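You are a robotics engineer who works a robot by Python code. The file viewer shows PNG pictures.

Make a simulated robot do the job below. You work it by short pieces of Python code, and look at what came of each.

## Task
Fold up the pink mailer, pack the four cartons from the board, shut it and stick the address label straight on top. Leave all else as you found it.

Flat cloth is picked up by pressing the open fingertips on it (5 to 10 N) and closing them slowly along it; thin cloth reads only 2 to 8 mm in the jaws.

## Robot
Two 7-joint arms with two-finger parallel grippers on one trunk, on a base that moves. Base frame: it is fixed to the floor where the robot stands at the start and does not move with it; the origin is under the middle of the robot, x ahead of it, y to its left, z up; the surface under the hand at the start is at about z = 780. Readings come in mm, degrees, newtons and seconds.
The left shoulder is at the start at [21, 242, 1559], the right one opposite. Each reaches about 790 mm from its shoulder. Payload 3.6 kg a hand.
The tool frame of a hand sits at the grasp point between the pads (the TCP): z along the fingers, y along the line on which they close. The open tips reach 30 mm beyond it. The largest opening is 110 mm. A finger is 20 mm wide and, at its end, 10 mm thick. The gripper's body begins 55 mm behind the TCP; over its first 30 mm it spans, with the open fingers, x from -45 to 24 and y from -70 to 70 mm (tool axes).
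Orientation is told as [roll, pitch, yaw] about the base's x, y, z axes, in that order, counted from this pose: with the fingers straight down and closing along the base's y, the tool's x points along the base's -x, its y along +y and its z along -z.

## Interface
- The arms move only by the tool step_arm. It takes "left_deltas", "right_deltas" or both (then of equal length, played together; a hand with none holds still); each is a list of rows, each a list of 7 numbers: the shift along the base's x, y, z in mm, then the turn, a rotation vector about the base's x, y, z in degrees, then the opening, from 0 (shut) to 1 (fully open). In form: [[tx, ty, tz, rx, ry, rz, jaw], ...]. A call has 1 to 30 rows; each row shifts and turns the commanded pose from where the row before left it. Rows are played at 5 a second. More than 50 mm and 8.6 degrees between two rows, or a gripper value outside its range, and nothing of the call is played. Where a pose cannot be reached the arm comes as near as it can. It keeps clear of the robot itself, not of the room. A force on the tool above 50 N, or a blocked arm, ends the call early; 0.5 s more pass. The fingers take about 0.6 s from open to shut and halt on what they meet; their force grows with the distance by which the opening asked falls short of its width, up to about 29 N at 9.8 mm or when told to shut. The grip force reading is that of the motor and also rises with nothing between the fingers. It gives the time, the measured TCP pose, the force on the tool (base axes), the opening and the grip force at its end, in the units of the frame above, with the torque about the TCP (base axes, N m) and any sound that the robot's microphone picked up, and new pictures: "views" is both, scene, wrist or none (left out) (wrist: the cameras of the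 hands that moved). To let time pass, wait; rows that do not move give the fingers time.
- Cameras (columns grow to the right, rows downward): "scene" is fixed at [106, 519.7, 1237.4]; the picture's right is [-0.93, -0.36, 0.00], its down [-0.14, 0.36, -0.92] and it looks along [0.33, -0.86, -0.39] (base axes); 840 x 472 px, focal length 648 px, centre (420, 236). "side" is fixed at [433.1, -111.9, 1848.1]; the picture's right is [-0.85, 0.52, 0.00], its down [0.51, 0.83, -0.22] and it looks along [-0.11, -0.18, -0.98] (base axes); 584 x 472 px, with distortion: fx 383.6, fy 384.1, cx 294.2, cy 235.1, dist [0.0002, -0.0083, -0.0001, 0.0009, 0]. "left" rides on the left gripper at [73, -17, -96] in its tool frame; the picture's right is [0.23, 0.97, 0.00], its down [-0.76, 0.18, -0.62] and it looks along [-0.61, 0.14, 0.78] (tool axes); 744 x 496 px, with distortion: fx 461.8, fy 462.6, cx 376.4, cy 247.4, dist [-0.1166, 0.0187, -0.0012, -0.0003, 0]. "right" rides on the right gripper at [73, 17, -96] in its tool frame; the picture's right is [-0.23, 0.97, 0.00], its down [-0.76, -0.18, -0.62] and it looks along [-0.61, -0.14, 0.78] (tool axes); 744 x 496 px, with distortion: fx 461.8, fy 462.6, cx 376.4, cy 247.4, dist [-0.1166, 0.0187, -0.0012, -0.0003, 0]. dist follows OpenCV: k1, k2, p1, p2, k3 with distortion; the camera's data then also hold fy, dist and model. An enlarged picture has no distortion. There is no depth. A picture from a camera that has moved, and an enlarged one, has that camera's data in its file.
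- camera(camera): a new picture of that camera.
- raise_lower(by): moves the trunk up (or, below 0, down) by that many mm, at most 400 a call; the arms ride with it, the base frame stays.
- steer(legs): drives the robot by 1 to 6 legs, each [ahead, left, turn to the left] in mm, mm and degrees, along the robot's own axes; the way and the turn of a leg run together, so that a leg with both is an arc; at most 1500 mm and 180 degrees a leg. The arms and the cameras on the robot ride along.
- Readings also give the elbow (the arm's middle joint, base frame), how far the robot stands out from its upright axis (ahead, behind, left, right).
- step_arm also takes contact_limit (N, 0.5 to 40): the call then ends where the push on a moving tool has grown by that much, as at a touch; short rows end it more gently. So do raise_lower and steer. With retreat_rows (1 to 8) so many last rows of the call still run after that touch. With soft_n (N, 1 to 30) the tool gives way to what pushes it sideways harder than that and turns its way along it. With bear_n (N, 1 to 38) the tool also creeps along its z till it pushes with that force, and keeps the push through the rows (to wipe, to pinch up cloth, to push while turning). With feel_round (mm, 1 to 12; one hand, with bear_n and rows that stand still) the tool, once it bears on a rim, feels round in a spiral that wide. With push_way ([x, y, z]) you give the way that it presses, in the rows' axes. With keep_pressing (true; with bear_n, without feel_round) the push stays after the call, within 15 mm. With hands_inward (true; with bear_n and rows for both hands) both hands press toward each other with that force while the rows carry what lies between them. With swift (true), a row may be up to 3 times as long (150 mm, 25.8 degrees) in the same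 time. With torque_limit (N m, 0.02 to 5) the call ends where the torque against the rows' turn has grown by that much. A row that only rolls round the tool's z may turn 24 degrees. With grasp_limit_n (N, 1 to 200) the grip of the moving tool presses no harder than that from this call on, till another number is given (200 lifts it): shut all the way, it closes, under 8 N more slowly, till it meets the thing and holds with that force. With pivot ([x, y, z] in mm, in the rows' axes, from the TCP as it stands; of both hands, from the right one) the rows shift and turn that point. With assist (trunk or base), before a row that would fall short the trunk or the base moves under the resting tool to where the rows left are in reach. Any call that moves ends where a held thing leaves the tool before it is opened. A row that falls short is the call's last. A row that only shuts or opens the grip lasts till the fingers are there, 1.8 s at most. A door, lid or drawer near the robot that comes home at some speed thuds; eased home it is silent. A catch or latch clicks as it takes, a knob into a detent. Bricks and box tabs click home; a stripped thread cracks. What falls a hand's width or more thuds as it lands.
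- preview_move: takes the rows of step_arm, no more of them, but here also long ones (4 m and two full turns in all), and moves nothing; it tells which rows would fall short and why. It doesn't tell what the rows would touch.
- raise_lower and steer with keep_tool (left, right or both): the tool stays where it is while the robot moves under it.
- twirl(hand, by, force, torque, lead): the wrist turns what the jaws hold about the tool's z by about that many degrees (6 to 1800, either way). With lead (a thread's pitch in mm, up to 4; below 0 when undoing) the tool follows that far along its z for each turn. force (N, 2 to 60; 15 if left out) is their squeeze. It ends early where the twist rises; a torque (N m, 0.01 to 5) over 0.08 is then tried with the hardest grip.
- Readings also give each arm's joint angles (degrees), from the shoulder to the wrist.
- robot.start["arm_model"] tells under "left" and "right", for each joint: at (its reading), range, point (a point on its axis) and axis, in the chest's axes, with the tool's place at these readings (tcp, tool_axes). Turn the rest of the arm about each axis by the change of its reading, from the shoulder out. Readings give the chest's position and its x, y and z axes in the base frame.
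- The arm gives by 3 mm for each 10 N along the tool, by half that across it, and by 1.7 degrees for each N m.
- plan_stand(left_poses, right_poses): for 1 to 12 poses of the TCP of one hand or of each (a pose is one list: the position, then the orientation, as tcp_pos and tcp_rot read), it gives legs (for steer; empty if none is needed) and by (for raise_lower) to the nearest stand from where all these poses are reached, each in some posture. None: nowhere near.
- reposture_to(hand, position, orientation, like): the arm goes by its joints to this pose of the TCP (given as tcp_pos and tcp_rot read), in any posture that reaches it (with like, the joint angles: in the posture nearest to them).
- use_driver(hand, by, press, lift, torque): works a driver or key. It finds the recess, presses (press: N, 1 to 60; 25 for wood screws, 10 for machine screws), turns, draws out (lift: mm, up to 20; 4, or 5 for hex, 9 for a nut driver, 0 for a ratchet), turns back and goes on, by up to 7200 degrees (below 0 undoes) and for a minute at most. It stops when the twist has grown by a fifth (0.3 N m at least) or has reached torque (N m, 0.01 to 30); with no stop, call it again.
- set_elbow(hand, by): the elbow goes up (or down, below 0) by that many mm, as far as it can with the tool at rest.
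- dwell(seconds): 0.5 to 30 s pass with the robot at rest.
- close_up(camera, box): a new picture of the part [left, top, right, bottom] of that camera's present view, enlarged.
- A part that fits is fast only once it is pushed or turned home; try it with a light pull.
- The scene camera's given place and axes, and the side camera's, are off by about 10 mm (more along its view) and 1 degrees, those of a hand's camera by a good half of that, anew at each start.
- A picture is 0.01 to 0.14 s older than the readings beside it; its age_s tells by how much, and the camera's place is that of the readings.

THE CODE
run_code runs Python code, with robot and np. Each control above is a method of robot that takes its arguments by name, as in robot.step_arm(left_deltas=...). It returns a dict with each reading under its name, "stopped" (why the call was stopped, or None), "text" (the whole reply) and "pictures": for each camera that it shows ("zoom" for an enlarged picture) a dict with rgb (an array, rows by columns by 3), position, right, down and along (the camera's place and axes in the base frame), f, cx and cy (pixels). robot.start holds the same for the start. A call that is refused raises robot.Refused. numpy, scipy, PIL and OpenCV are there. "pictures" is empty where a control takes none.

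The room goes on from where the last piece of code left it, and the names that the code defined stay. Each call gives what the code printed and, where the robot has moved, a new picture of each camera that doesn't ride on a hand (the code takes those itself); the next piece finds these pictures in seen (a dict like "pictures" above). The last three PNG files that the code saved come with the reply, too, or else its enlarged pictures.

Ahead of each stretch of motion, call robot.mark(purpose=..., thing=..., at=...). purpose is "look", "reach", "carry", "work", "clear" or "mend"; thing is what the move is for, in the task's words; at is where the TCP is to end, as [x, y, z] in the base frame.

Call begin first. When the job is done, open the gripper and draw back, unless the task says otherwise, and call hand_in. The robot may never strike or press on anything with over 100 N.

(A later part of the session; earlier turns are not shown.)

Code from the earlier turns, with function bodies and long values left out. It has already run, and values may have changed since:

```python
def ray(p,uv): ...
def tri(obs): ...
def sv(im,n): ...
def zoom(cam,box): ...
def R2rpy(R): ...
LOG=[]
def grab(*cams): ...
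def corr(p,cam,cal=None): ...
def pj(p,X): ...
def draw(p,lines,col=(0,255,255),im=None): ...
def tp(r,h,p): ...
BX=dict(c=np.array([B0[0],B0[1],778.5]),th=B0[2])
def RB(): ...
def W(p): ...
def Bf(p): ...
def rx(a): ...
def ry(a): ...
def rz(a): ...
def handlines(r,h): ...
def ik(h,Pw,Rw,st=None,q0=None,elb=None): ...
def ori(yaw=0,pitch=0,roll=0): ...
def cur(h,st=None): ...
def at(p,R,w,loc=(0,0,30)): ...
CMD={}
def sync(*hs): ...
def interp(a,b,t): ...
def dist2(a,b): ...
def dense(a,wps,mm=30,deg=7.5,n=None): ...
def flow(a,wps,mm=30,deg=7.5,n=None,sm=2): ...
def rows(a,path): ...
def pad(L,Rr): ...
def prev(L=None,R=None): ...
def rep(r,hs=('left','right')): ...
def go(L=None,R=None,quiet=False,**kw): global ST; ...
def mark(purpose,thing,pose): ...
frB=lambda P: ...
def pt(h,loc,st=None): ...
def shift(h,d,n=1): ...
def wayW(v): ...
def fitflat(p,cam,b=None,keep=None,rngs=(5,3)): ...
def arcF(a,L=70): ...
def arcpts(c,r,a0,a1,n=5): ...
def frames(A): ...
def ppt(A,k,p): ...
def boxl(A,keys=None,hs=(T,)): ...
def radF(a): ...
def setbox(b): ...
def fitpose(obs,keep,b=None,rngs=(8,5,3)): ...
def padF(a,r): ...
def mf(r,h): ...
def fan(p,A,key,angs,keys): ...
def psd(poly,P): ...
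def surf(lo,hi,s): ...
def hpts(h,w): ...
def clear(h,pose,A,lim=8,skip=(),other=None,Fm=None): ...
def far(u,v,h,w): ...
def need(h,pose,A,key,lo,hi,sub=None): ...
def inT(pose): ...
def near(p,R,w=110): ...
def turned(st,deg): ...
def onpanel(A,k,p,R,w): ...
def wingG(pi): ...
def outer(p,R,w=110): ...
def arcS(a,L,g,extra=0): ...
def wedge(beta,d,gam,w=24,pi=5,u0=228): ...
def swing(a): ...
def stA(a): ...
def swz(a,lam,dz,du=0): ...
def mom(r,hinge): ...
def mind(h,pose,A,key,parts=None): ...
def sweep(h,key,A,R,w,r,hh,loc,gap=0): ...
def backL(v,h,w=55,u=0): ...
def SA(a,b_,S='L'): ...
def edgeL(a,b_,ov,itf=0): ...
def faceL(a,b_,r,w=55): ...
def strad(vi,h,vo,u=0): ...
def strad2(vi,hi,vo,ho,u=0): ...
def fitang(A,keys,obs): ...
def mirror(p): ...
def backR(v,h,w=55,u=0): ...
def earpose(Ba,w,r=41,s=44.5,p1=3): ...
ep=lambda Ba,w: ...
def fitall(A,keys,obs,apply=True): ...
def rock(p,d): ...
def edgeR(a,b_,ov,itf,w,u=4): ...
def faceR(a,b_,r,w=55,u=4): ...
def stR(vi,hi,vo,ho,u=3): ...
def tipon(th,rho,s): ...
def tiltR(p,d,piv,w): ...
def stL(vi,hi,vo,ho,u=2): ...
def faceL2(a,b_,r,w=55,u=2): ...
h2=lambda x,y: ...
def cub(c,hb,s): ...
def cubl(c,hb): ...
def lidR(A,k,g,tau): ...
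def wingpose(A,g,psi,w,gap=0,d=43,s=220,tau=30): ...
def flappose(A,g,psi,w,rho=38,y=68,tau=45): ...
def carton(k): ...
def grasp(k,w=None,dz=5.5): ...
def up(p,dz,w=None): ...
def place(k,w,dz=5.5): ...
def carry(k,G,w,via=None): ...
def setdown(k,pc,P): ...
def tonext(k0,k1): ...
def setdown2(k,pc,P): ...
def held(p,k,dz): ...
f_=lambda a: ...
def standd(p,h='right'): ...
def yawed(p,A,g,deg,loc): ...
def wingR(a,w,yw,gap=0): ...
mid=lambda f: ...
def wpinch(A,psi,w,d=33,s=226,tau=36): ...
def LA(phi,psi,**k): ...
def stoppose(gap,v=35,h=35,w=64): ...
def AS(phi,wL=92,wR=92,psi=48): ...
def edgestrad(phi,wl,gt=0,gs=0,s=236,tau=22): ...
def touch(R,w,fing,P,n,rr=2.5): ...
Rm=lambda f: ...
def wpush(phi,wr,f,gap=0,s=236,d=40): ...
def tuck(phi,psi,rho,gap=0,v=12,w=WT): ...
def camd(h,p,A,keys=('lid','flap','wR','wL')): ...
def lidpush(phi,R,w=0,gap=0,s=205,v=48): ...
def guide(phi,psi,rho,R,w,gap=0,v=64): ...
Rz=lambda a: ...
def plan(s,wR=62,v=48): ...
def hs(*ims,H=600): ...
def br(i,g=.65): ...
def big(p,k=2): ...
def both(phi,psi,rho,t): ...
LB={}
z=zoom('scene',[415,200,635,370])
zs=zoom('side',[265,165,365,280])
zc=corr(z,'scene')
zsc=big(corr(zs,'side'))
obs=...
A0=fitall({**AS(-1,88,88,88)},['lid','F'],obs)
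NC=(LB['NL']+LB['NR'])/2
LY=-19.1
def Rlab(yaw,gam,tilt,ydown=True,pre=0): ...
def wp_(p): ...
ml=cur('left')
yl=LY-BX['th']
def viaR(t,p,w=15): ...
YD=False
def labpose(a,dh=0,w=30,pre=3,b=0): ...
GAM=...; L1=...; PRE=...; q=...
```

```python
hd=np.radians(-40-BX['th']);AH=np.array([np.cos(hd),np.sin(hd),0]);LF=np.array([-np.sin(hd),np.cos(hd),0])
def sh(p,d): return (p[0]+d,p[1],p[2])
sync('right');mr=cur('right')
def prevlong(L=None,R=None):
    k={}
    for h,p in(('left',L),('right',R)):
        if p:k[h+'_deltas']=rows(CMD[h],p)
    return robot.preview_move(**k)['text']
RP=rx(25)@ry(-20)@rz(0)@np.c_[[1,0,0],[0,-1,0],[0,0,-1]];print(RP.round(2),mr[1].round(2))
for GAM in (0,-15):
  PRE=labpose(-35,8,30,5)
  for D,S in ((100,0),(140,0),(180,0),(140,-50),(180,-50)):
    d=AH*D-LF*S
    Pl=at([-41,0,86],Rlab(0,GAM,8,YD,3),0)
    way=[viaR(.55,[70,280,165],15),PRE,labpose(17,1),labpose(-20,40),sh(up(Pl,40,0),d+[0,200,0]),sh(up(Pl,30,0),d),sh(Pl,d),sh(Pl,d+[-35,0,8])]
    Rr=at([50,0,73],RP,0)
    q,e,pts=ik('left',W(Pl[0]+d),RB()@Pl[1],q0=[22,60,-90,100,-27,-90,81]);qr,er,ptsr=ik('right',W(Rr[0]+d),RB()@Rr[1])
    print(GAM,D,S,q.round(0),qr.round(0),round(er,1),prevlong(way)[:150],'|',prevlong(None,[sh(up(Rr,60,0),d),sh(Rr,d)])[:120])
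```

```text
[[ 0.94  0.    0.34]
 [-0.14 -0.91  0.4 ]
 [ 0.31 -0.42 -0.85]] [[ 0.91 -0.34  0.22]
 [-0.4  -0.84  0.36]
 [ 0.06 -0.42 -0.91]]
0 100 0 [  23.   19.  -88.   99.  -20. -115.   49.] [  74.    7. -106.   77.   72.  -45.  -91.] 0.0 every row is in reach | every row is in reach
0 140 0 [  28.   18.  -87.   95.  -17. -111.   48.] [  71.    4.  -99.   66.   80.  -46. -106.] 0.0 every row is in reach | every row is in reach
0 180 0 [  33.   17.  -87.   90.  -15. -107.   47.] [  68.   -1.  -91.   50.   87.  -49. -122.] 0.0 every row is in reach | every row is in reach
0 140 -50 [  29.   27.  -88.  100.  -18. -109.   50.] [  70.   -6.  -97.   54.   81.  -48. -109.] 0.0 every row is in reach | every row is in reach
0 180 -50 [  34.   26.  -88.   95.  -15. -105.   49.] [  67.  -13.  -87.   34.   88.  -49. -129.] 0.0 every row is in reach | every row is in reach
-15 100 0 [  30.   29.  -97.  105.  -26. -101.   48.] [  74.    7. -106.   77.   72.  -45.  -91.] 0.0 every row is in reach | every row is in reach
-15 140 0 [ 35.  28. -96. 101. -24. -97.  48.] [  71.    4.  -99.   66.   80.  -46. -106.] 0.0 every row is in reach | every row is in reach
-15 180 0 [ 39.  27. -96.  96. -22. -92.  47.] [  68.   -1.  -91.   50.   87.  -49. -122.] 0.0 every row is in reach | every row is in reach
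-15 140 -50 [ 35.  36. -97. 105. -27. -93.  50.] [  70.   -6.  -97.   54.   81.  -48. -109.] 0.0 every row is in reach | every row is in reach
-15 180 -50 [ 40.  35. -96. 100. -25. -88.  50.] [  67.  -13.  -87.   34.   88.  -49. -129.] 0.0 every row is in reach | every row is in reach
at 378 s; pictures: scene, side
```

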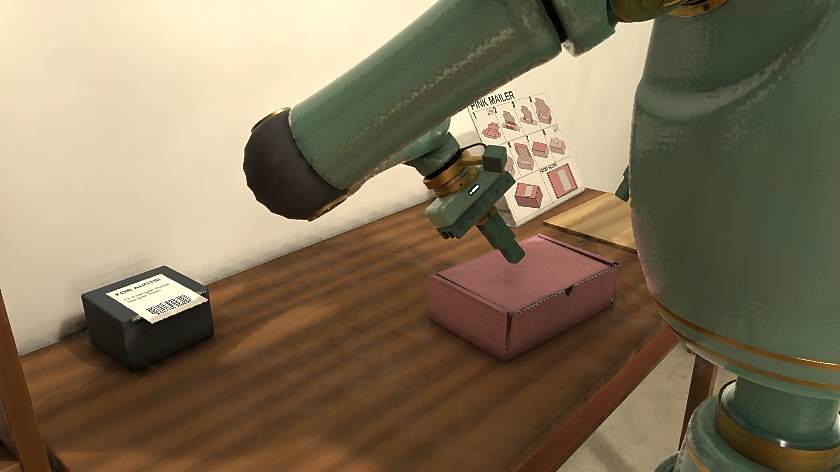

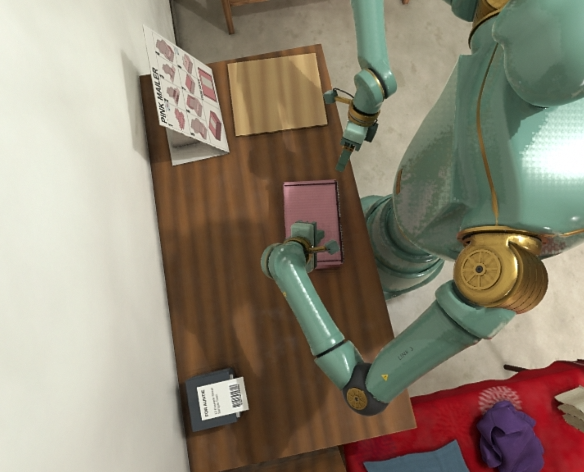

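```python
GAM=0;PRE=labpose(-30,6,30,5)
L1=flow(CMD['left'],[viaR(.15,[10,120,165],5),viaR(.55,[70,280,165],15),viaR(.9,[112,390,115],28),PRE],mm=40,deg=7.5)
print(len(L1),prev(L1))
mark('reach','address label',labpose(17,1));r=go(L1,None)
pw=grab('left')[0];sv(br(pw['rgb']),'p.png');l1=zoom('scene',[90,230,300,400]);sv(br(l1['rgb']),'q.png');l2=zoom('side',[178,340,308,445]);sv(br(big(l2)['rgb']),'r.png')
```

```text
19 every row is in reach
t 382.0 stopped: None
  left tcp [129.25 409.98  83.7 ] tip [158.76 414.77  81.19] z [ 0.98  0.16 -0.08] w 30.5 grip 0.1 F [ 0.14 -0.26  0.6 ] cmd-meas [-0.64 -1.01 -0.6 ] q [18.1, 68.9, -79.3, 89.2, -38.3, -84.9, 86.1]
  right tcp [ -91.23 -149.75  180.7 ] tip [ -84.53 -138.95  153.52] z [ 0.22  0.36 -0.91] w 69.9 grip 0.0 F [-0.12 -0.41  0.2 ] cmd-meas [ 0.46 -0.43  0.7 ] q [80.2, 41.8, -110.4, 140.4, 63.2, -70.4, -40.4]
  > left joints allow a turn about the tool's z of: [280.0, -90.0]
  > stops so far: 1, the hardest at 60 N
at 382 s; pictures: scene, side, p.png, q.png, r.png
```

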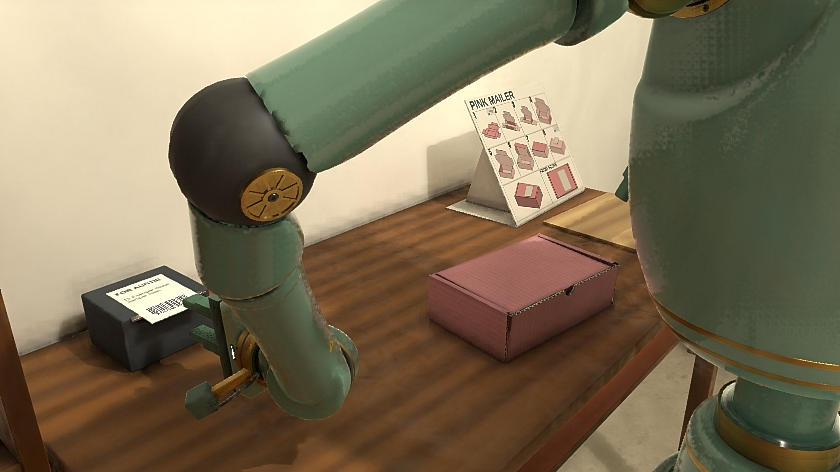

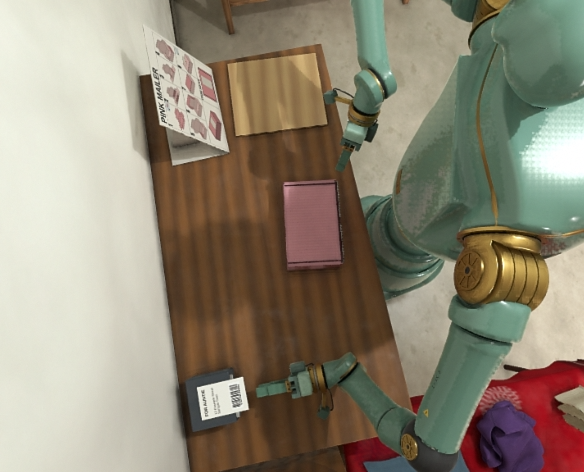

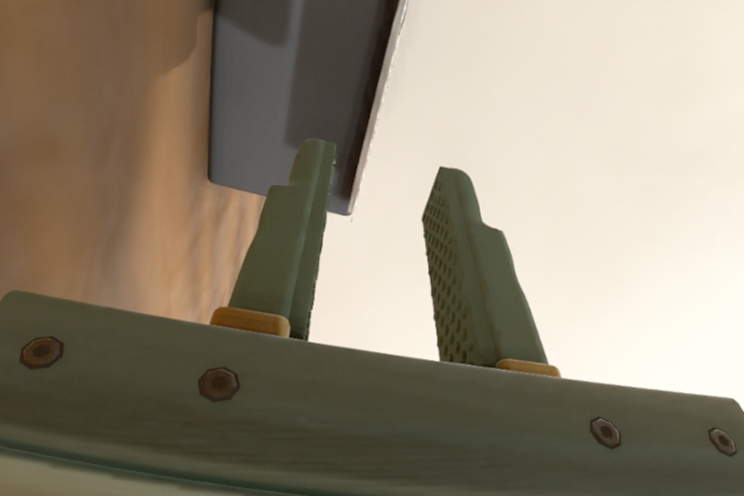

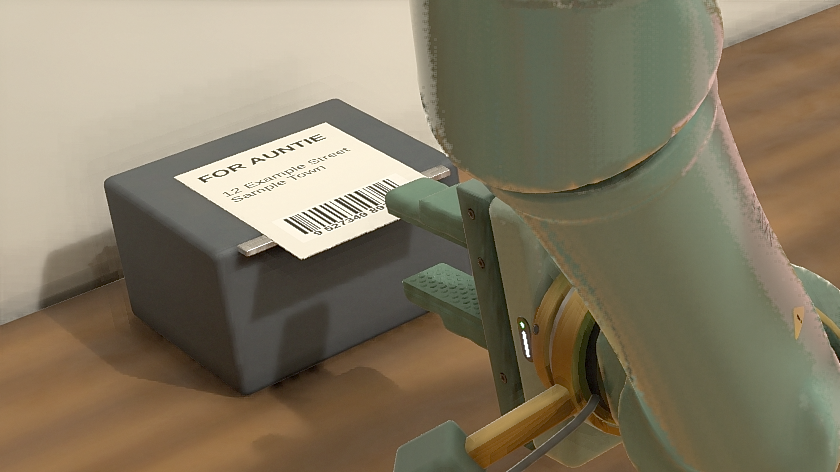

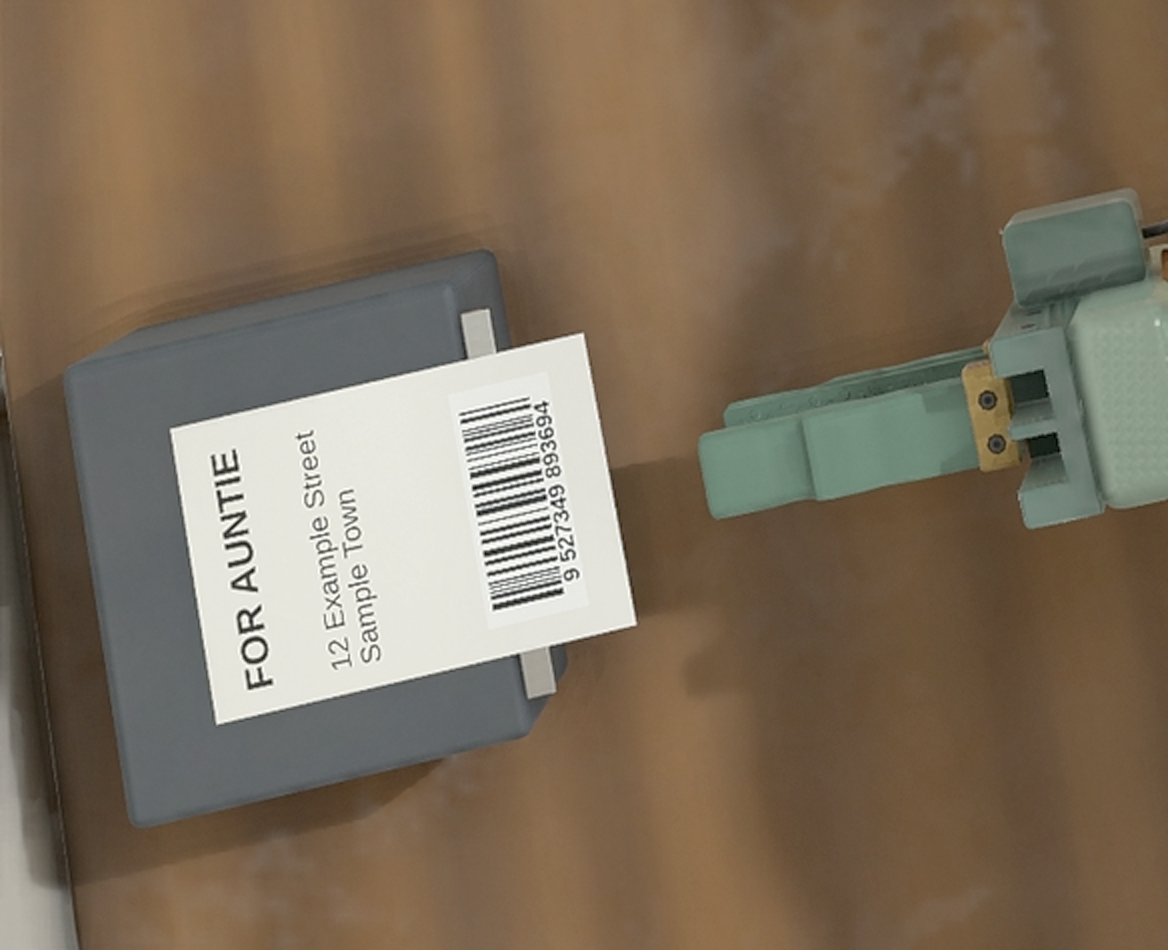

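```python
pz=zoom('left',[260,0,500,240]);pzc=corr(pz,'left')
LL=[[LB['NL'],LB['NR']],[LB['NR'],LB['FR']],[LB['FR'],LB['FL']],[LB['FL'],LB['NL']]]
ml=cur('left')
def tipl(p): 
    o=[]
    for g in(1,-1):
        Q=[[x,g*p[2]/2,z_] for x,z_ in((-10,0),(-10,30),(10,30),(10,0))];Q=[W(p[0]+p[1]@np.array(q_)) for q_ in Q];o+=[[Q[i],Q[i+1]] for i in range(3)]
    return o
im=draw(pzc,LL,(0,255,255),br(pz['rgb']).copy());im=draw(pzc,tipl(ml),(255,0,0),im)
sv(np.hstack([br(pz['rgb'],1.3),im]),'p.png')
a=big(corr(l1,'scene'));b=big(corr(l2,'side'))
sv(draw(a,tipl(ml),(255,0,0),draw(a,LL))[150:750,300:1200],'q.png');sv(draw(b,tipl(ml),(255,0,0),draw(b,LL))[200:760,100:1100],'r.png')
print({k:pj(pzc,v).round(0) for k,v in LB.items()},Bf(pzc['position']))
```

```text
{'FL': array([[440., -27.]]), 'FR': array([[366., 253.]]), 'NL': array([[414.,  76.]]), 'NR': array([[314., 462.]]), 'barL': array([[440., -31.]]), 'barR': array([[318., 443.]])} [ 22.09 463.93  72.24]
at 382 s; pictures: p.png, q.png, r.png
```

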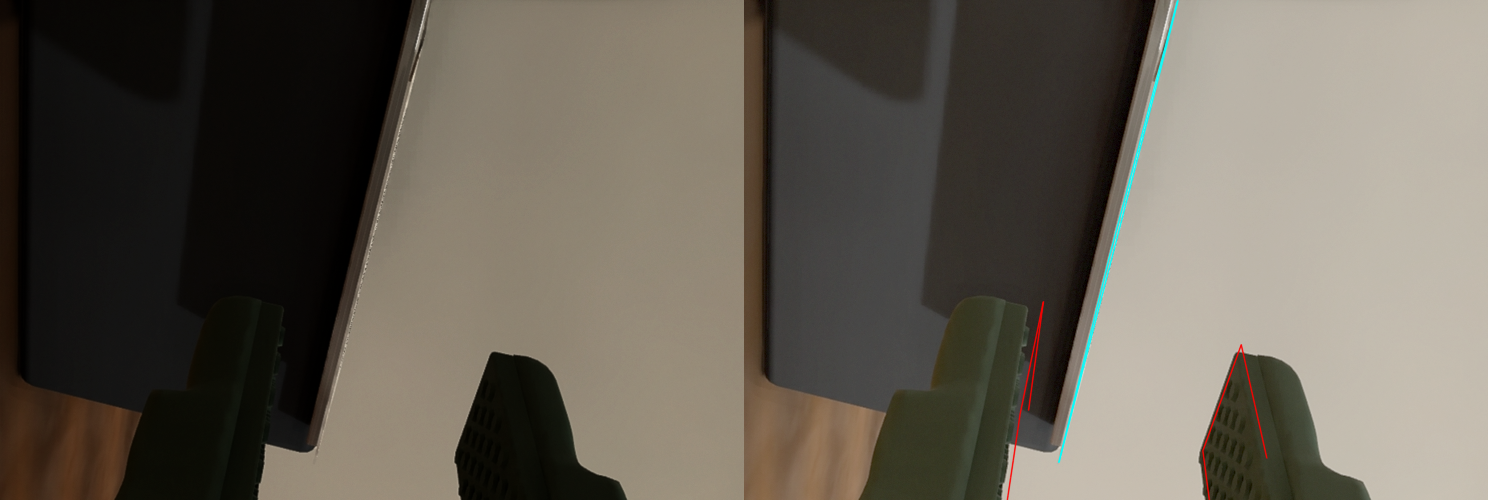

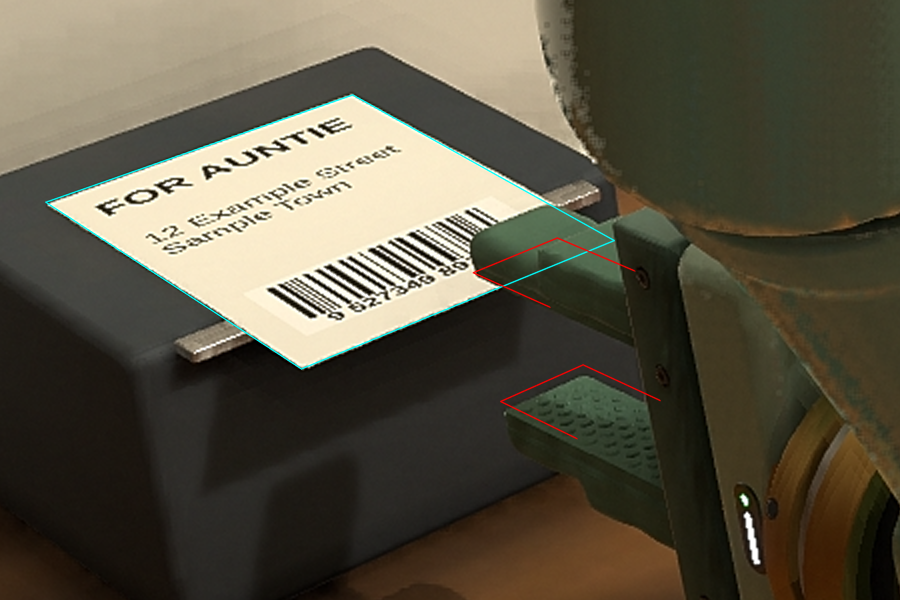

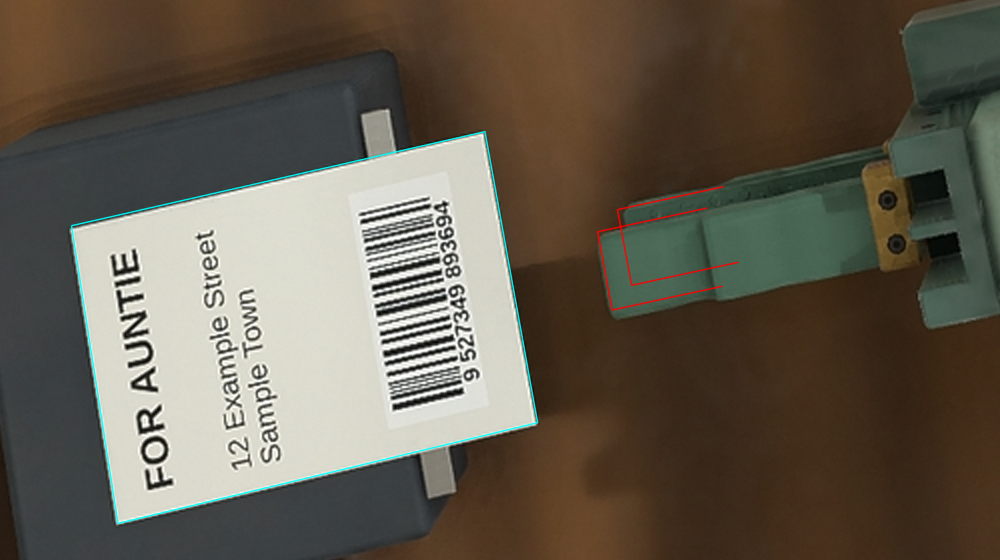

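```python
Gp=labpose(18,2,16,2.5)
L=[labpose(-14,4,26,4),labpose(2,2.5,22,3),labpose(13,2,18,2.5),Gp]
mark('reach','address label',Gp);r=go(L,None,quiet=True);print(r['stopped'],r['left_ft_force'])
if not r['stopped']:
    r=go([(Gp[0],Gp[1],0)]*2,None,grasp_limit_n=15)
pw=grab('left')[0];sv(br(pw['rgb']),'p.png');l1=zoom('scene',[80,250,260,380]);sv(br(l1['rgb']),'q.png');l2=zoom('side',[178,355,288,440]);sv(br(big(l2)['rgb']),'r.png')
```

```text
None [1.1, 0.6, 0.5]
t 384.4 stopped: None
  left tcp [176.81 418.13  77.4 ] tip [206.4  422.94  76.14] z [ 0.99  0.16 -0.04] w 0.2 grip 16.3 F [-1.54  0.53  1.6 ] cmd-meas [-0.93 -1.37  0.4 ] q [22.9, 63.7, -78.3, 78.1, -42.4, -78.3, 86.5]
  right tcp [ -91.45 -149.98  180.6 ] tip [ -84.75 -139.18  153.42] z [ 0.22  0.36 -0.91] w 69.9 grip 0.1 F [ 1.13 -0.41 -0.1 ] cmd-meas [ 0.68 -0.2   0.8 ] q [80.2, 41.8, -110.4, 140.4, 63.2, -70.4, -40.4]
  > left_mean force: [0.03, -0.28, 0.34]
  > right_mean force: [0.1, 0.38, -0.2]
  > left joints allow a turn about the tool's z of: [280.0, -90.0]
  > stops so far: 1, the hardest at 60 N
at 384 s; pictures: scene, side, p.png, q.png, r.png
```

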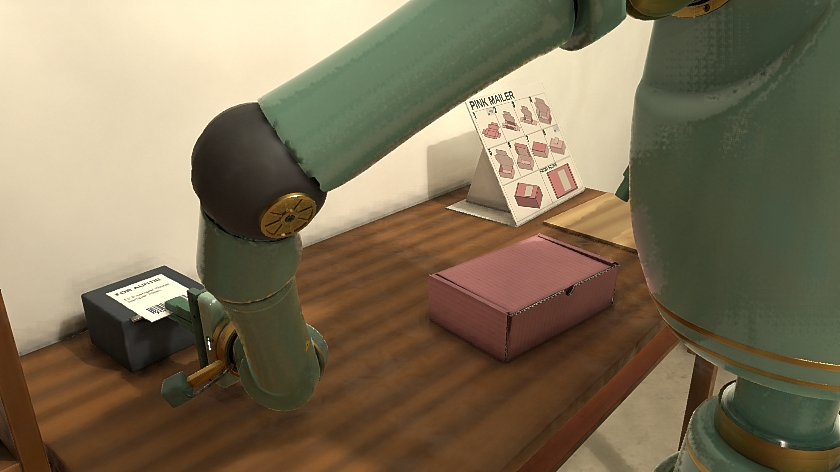

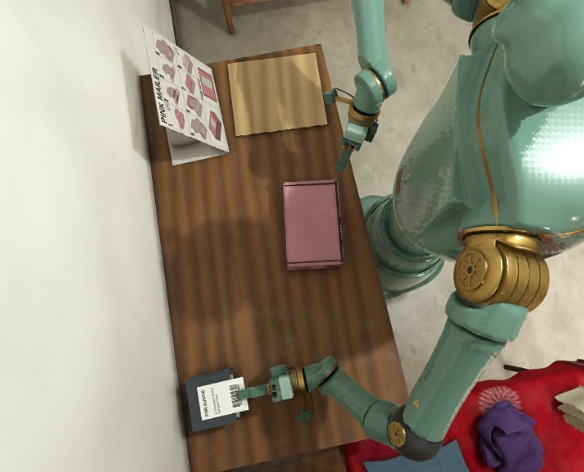

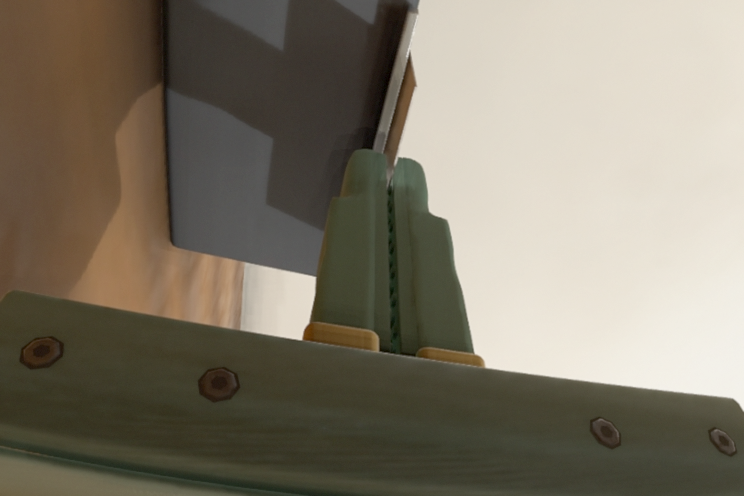

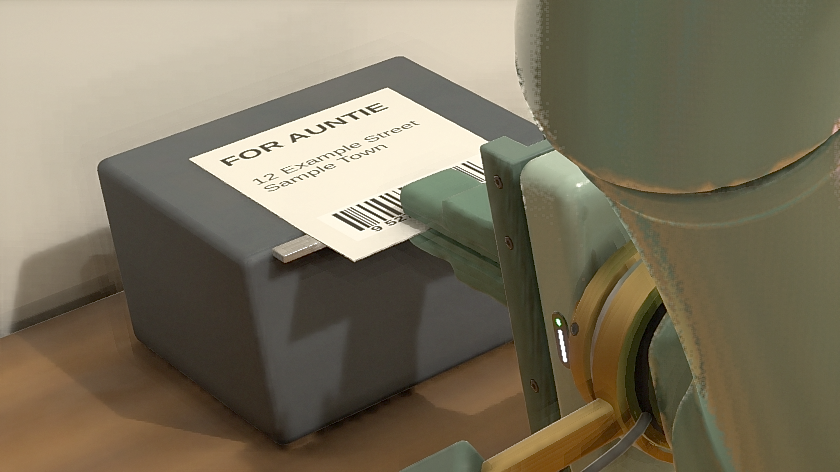

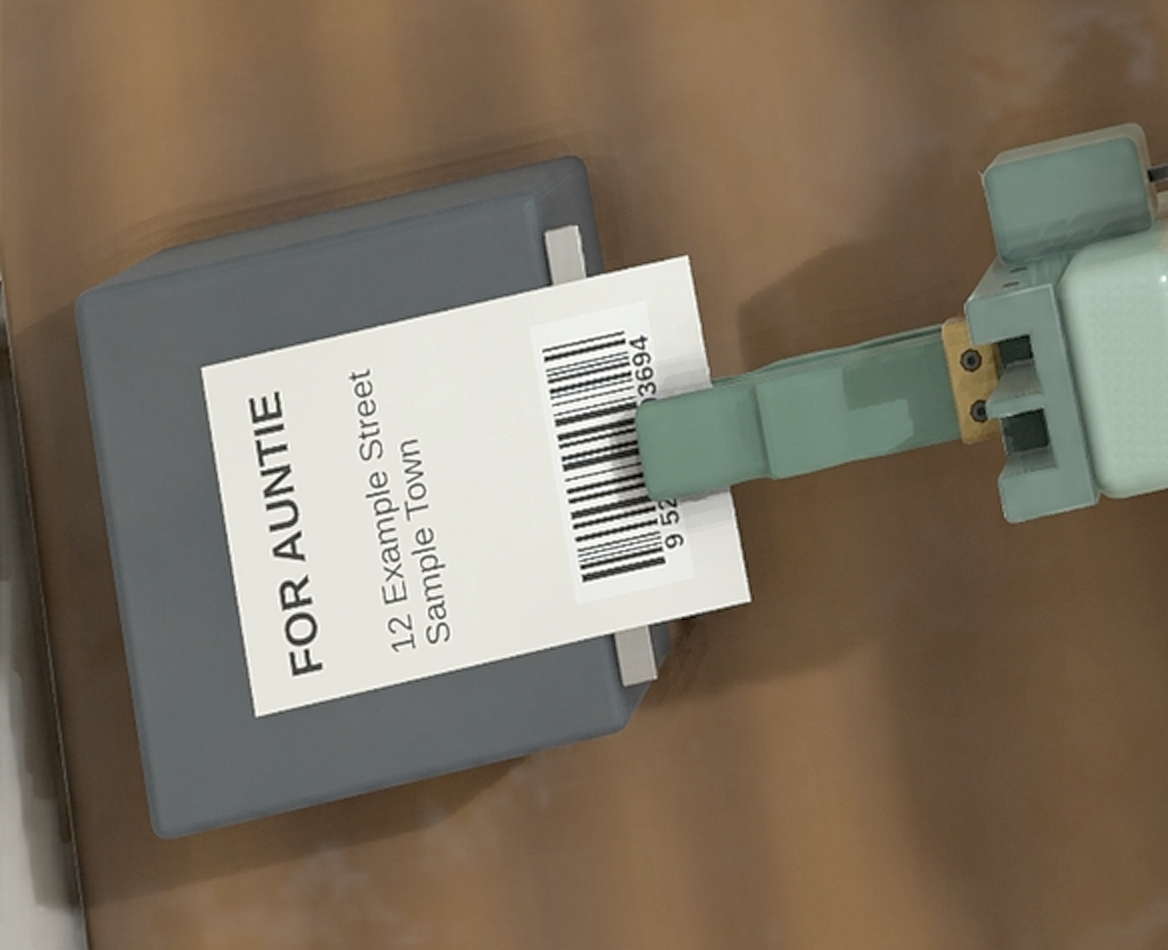

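```python
L=[labpose(14,5,0,2.5),labpose(6,11,0,2.5),labpose(-6,20,0,2.5),labpose(-20,32,0,2.5)]
mark('carry','address label',L[-1]);r=go(L,None,contact_limit=8)
pw=grab('left')[0];sv(br(pw['rgb']),'p.png');l1=zoom('scene',[80,230,280,380]);sv(br(l1['rgb']),'q.png');l2=zoom('side',[178,355,298,440]);sv(br(big(l2)['rgb']),'r.png')
```

```text
t 386.8 stopped: None
  left tcp [137.39 411.55 108.  ] tip [166.95 416.47 106.69] z [ 0.99  0.16 -0.04] w 0.2 grip 16.5 F [ 0.93 -1.09 -0.4 ] cmd-meas [ 1.01 -0.96 -0.2 ] q [17.7, 71.2, -76.7, 92.1, -38.2, -85.2, 84.5]
  right tcp [ -91.41 -149.84  180.6 ] tip [ -84.71 -139.04  153.42] z [ 0.22  0.36 -0.91] w 69.9 grip 0.1 F [0.26 0.14 0.  ] cmd-meas [ 0.64 -0.34  0.8 ] q [80.2, 41.7, -110.4, 140.4, 63.2, -70.4, -40.4]
  > left joints allow a turn about the tool's z of: [270.0, -90.0]
  > stops so far: 1, the hardest at 60 N
at 387 s; pictures: scene, side, p.png, q.png, r.png
```

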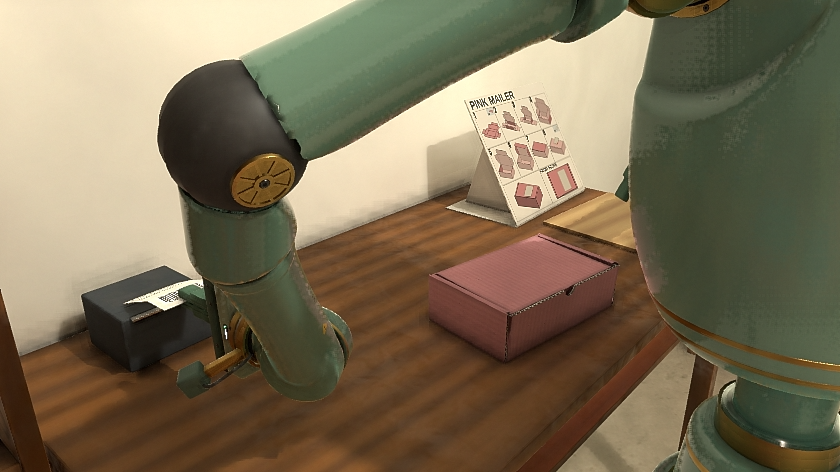

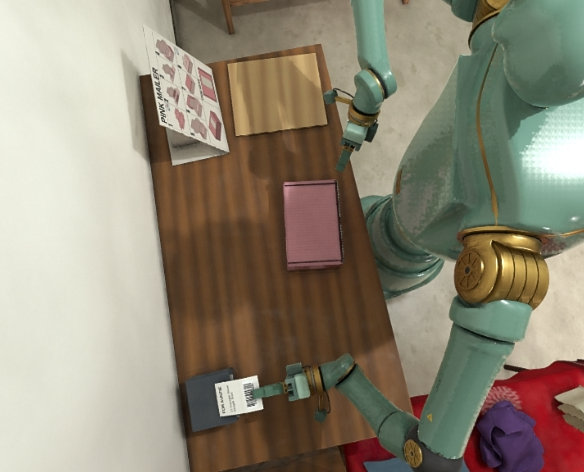

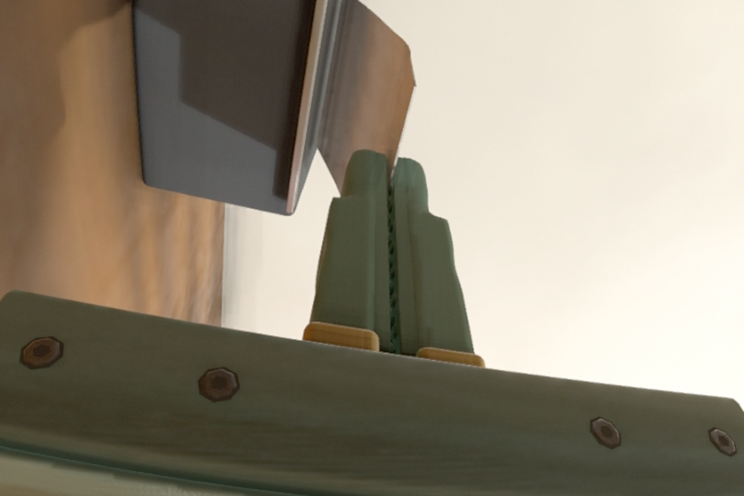

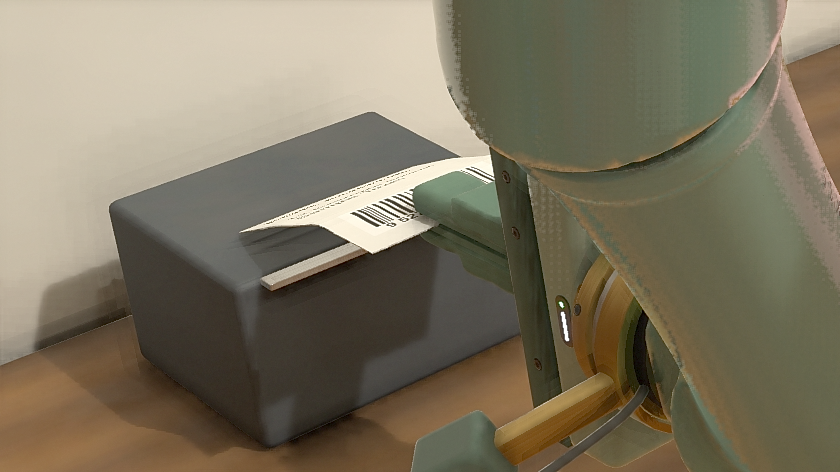

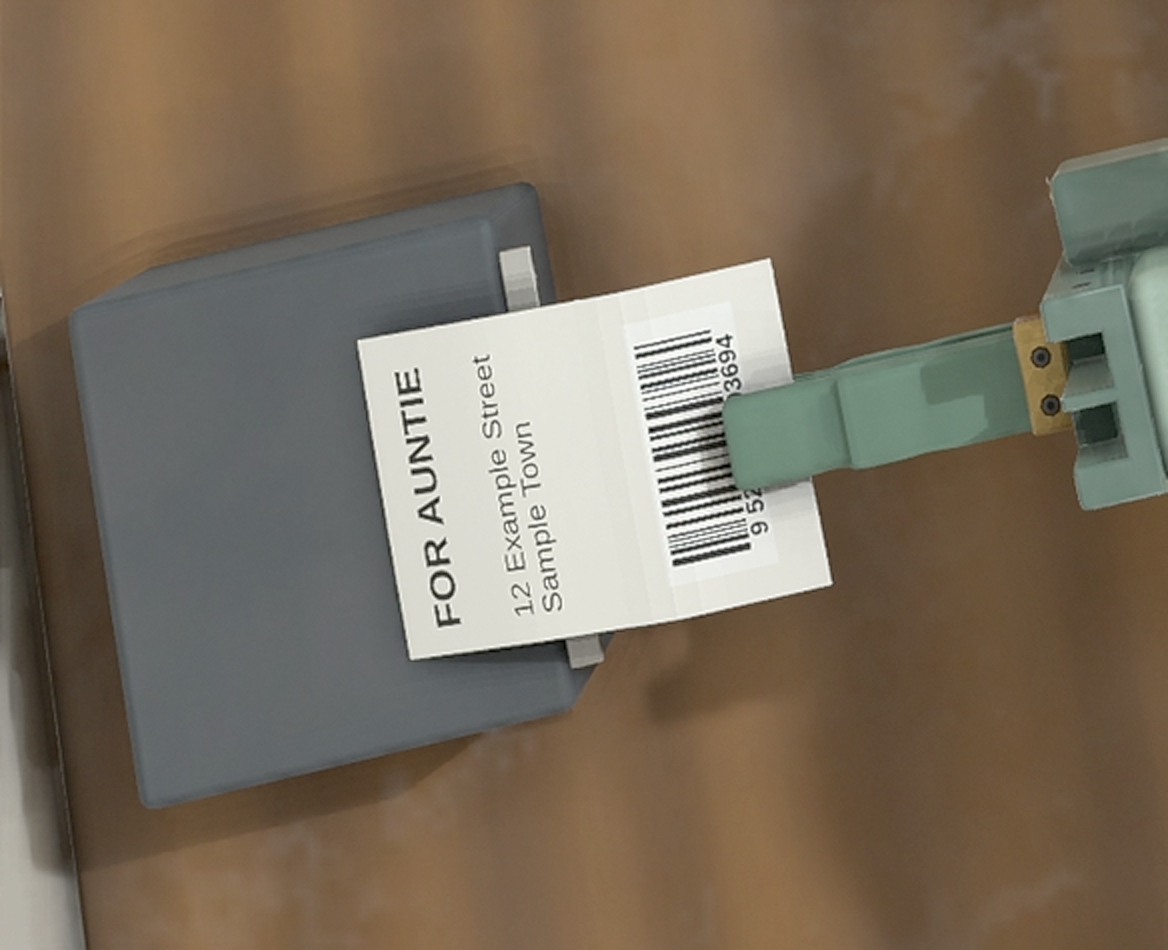

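```python
L=[labpose(-28,48,0,2.5),labpose(-42,68,0,2.5)]
mark('carry','address label',at([-41,0,90],Rlab(0,0,3,YD,0),0));r=go(L,None,quiet=True);print(r['stopped'])
r=robot.steer(legs=[[-130,0,0]]);ST=r;LOG.append(r);sync('left','right');CMD['left']=(CMD['left'][0],CMD['left'][1],0);rep(r);print(r['robot x, y, heading'])
l1=zoom('scene',[110,220,310,370]);sv(br(l1['rgb']),'q.png');l2=zoom('side',[230,345,350,440]);sv(br(big(l2)['rgb']),'r.png');pw=grab('left')[0];sv(br(pw['rgb']),'p.png')
```

```text
None
t 389.4 stopped: None
  left tcp [ -9.25 433.44 143.7 ] tip [ 20.33 438.25 142.39] z [ 0.99  0.16 -0.04] w 0.2 grip 16.6 F [ 0.56 -0.61 -0.1 ] cmd-meas [0. 0. 0.] q [14.9, 78.0, -75.5, 103.1, -35.0, -89.7, 83.2]
  right tcp [-215.17 -124.2   181.9 ] tip [-208.47 -113.46  154.7 ] z [ 0.22  0.36 -0.91] w 69.9 grip 0.0 F [ 0.08 -1.21  0.1 ] cmd-meas [0. 0. 0.] q [80.2, 41.7, -110.4, 140.4, 63.2, -70.4, -40.3]
  > stops so far: 1, the hardest at 60 N
[-153.0, -75.3, -40.2]
at 389 s; pictures: scene, side, q.png, r.png, p.png
```

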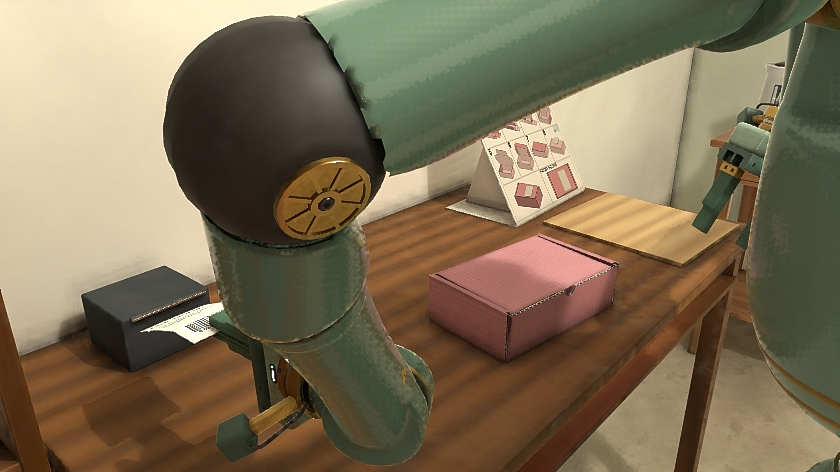

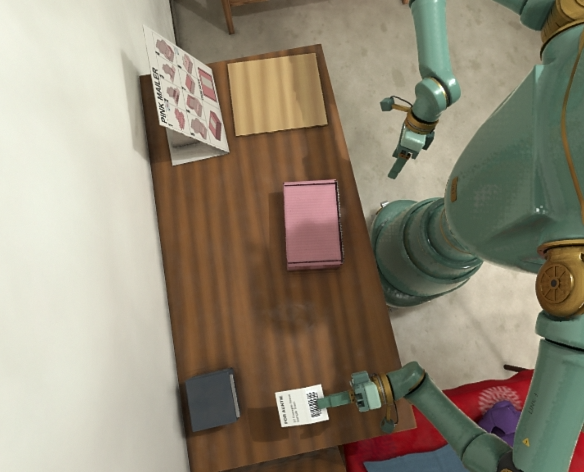

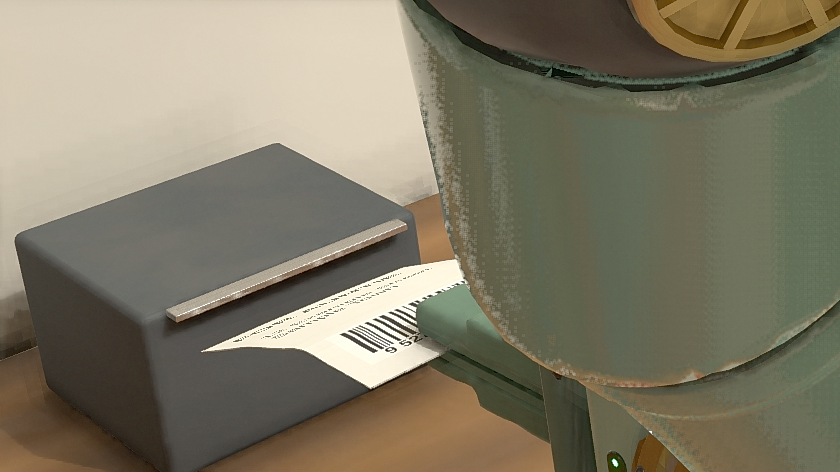

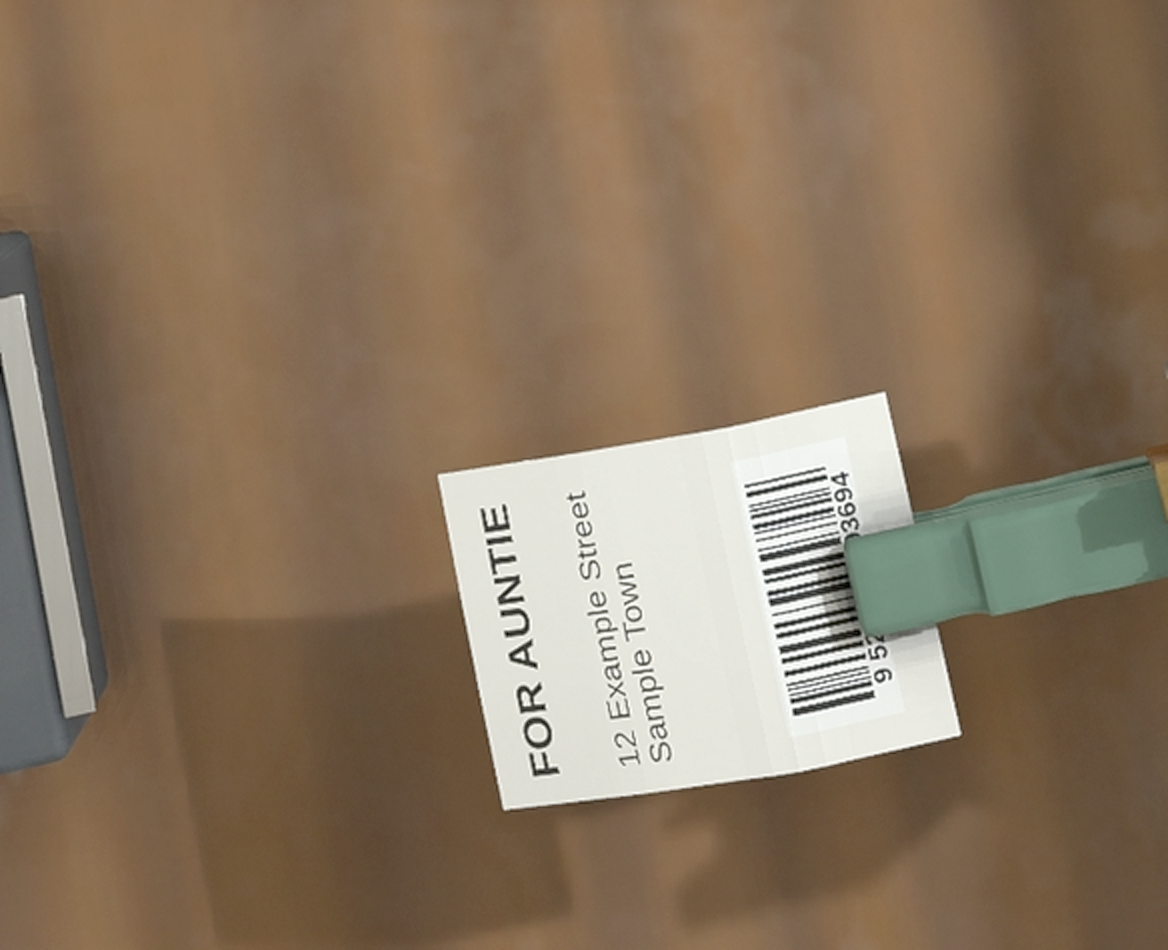

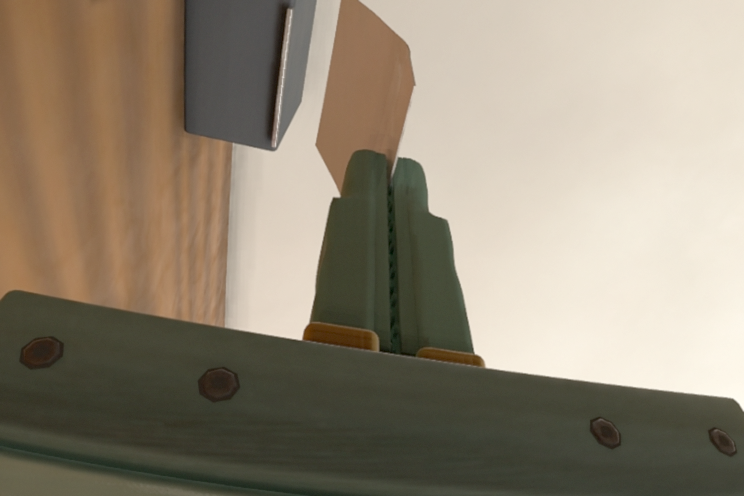

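```python
a=corr(l1,'scene');b=big(corr(l2,'side'));c=corr(pw,'left');ml=cur('left')
O={'FL':[(a,(201,351)),(b,(503,810))],'FR':[(b,(438,474)),(c,(316,145))],'NL':[(a,(371,389)),(b,(961,735)),(c,(415,85))],'bendL':[(a,(308,351)),(b,(800,771))]}
for k,o in O.items():
    X,e=tri(o);print(k,Bf(X).round(1),'tool',((Bf(X)-ml[0])@ml[1]).round(1),e)
# near right corner on the pad plane
o_,v_=ray(b,(885,392));n_=RB()@ml[1][:,1];t_=(W(ml[0])-o_)@n_/(v_@n_);print('NR tool',((Bf(o_+t_*v_)-ml[0])@ml[1]).round(1))
o_,v_=ray(b,(961,735));t_=(W(ml[0])-o_)@n_/(v_@n_);print('NL tool',((Bf(o_+t_*v_)-ml[0])@ml[1]).round(1))
z=zoom('scene',[415,215,635,370]);zs=zoom('side',[265,170,365,280]);sv(br(big(z)['rgb']),'n.png');sv(br(big(zs)['rgb']),'o.png')
```

```text
FL [102.5 490.4 112.7] tool [ 38.3 -25.8 120.7] [0.4, 0.4]
FR [114.7 415.4 113.4] tool [-37.8 -25.  120.7] [0.1, 0.1]
NL [ -4.7 472.9 141.8] tool [38.2 -1.4 10.9] [0.5, 0.4, 0.1]
bendL [ 32.4 478.3 139.9] tool [37.6 -1.7 48.5] [1.2, 1.2]
NR tool [-37.9   0.   11.2]
NL tool [38.2  0.  11.1]
at 389 s; pictures: n.png, o.png
```

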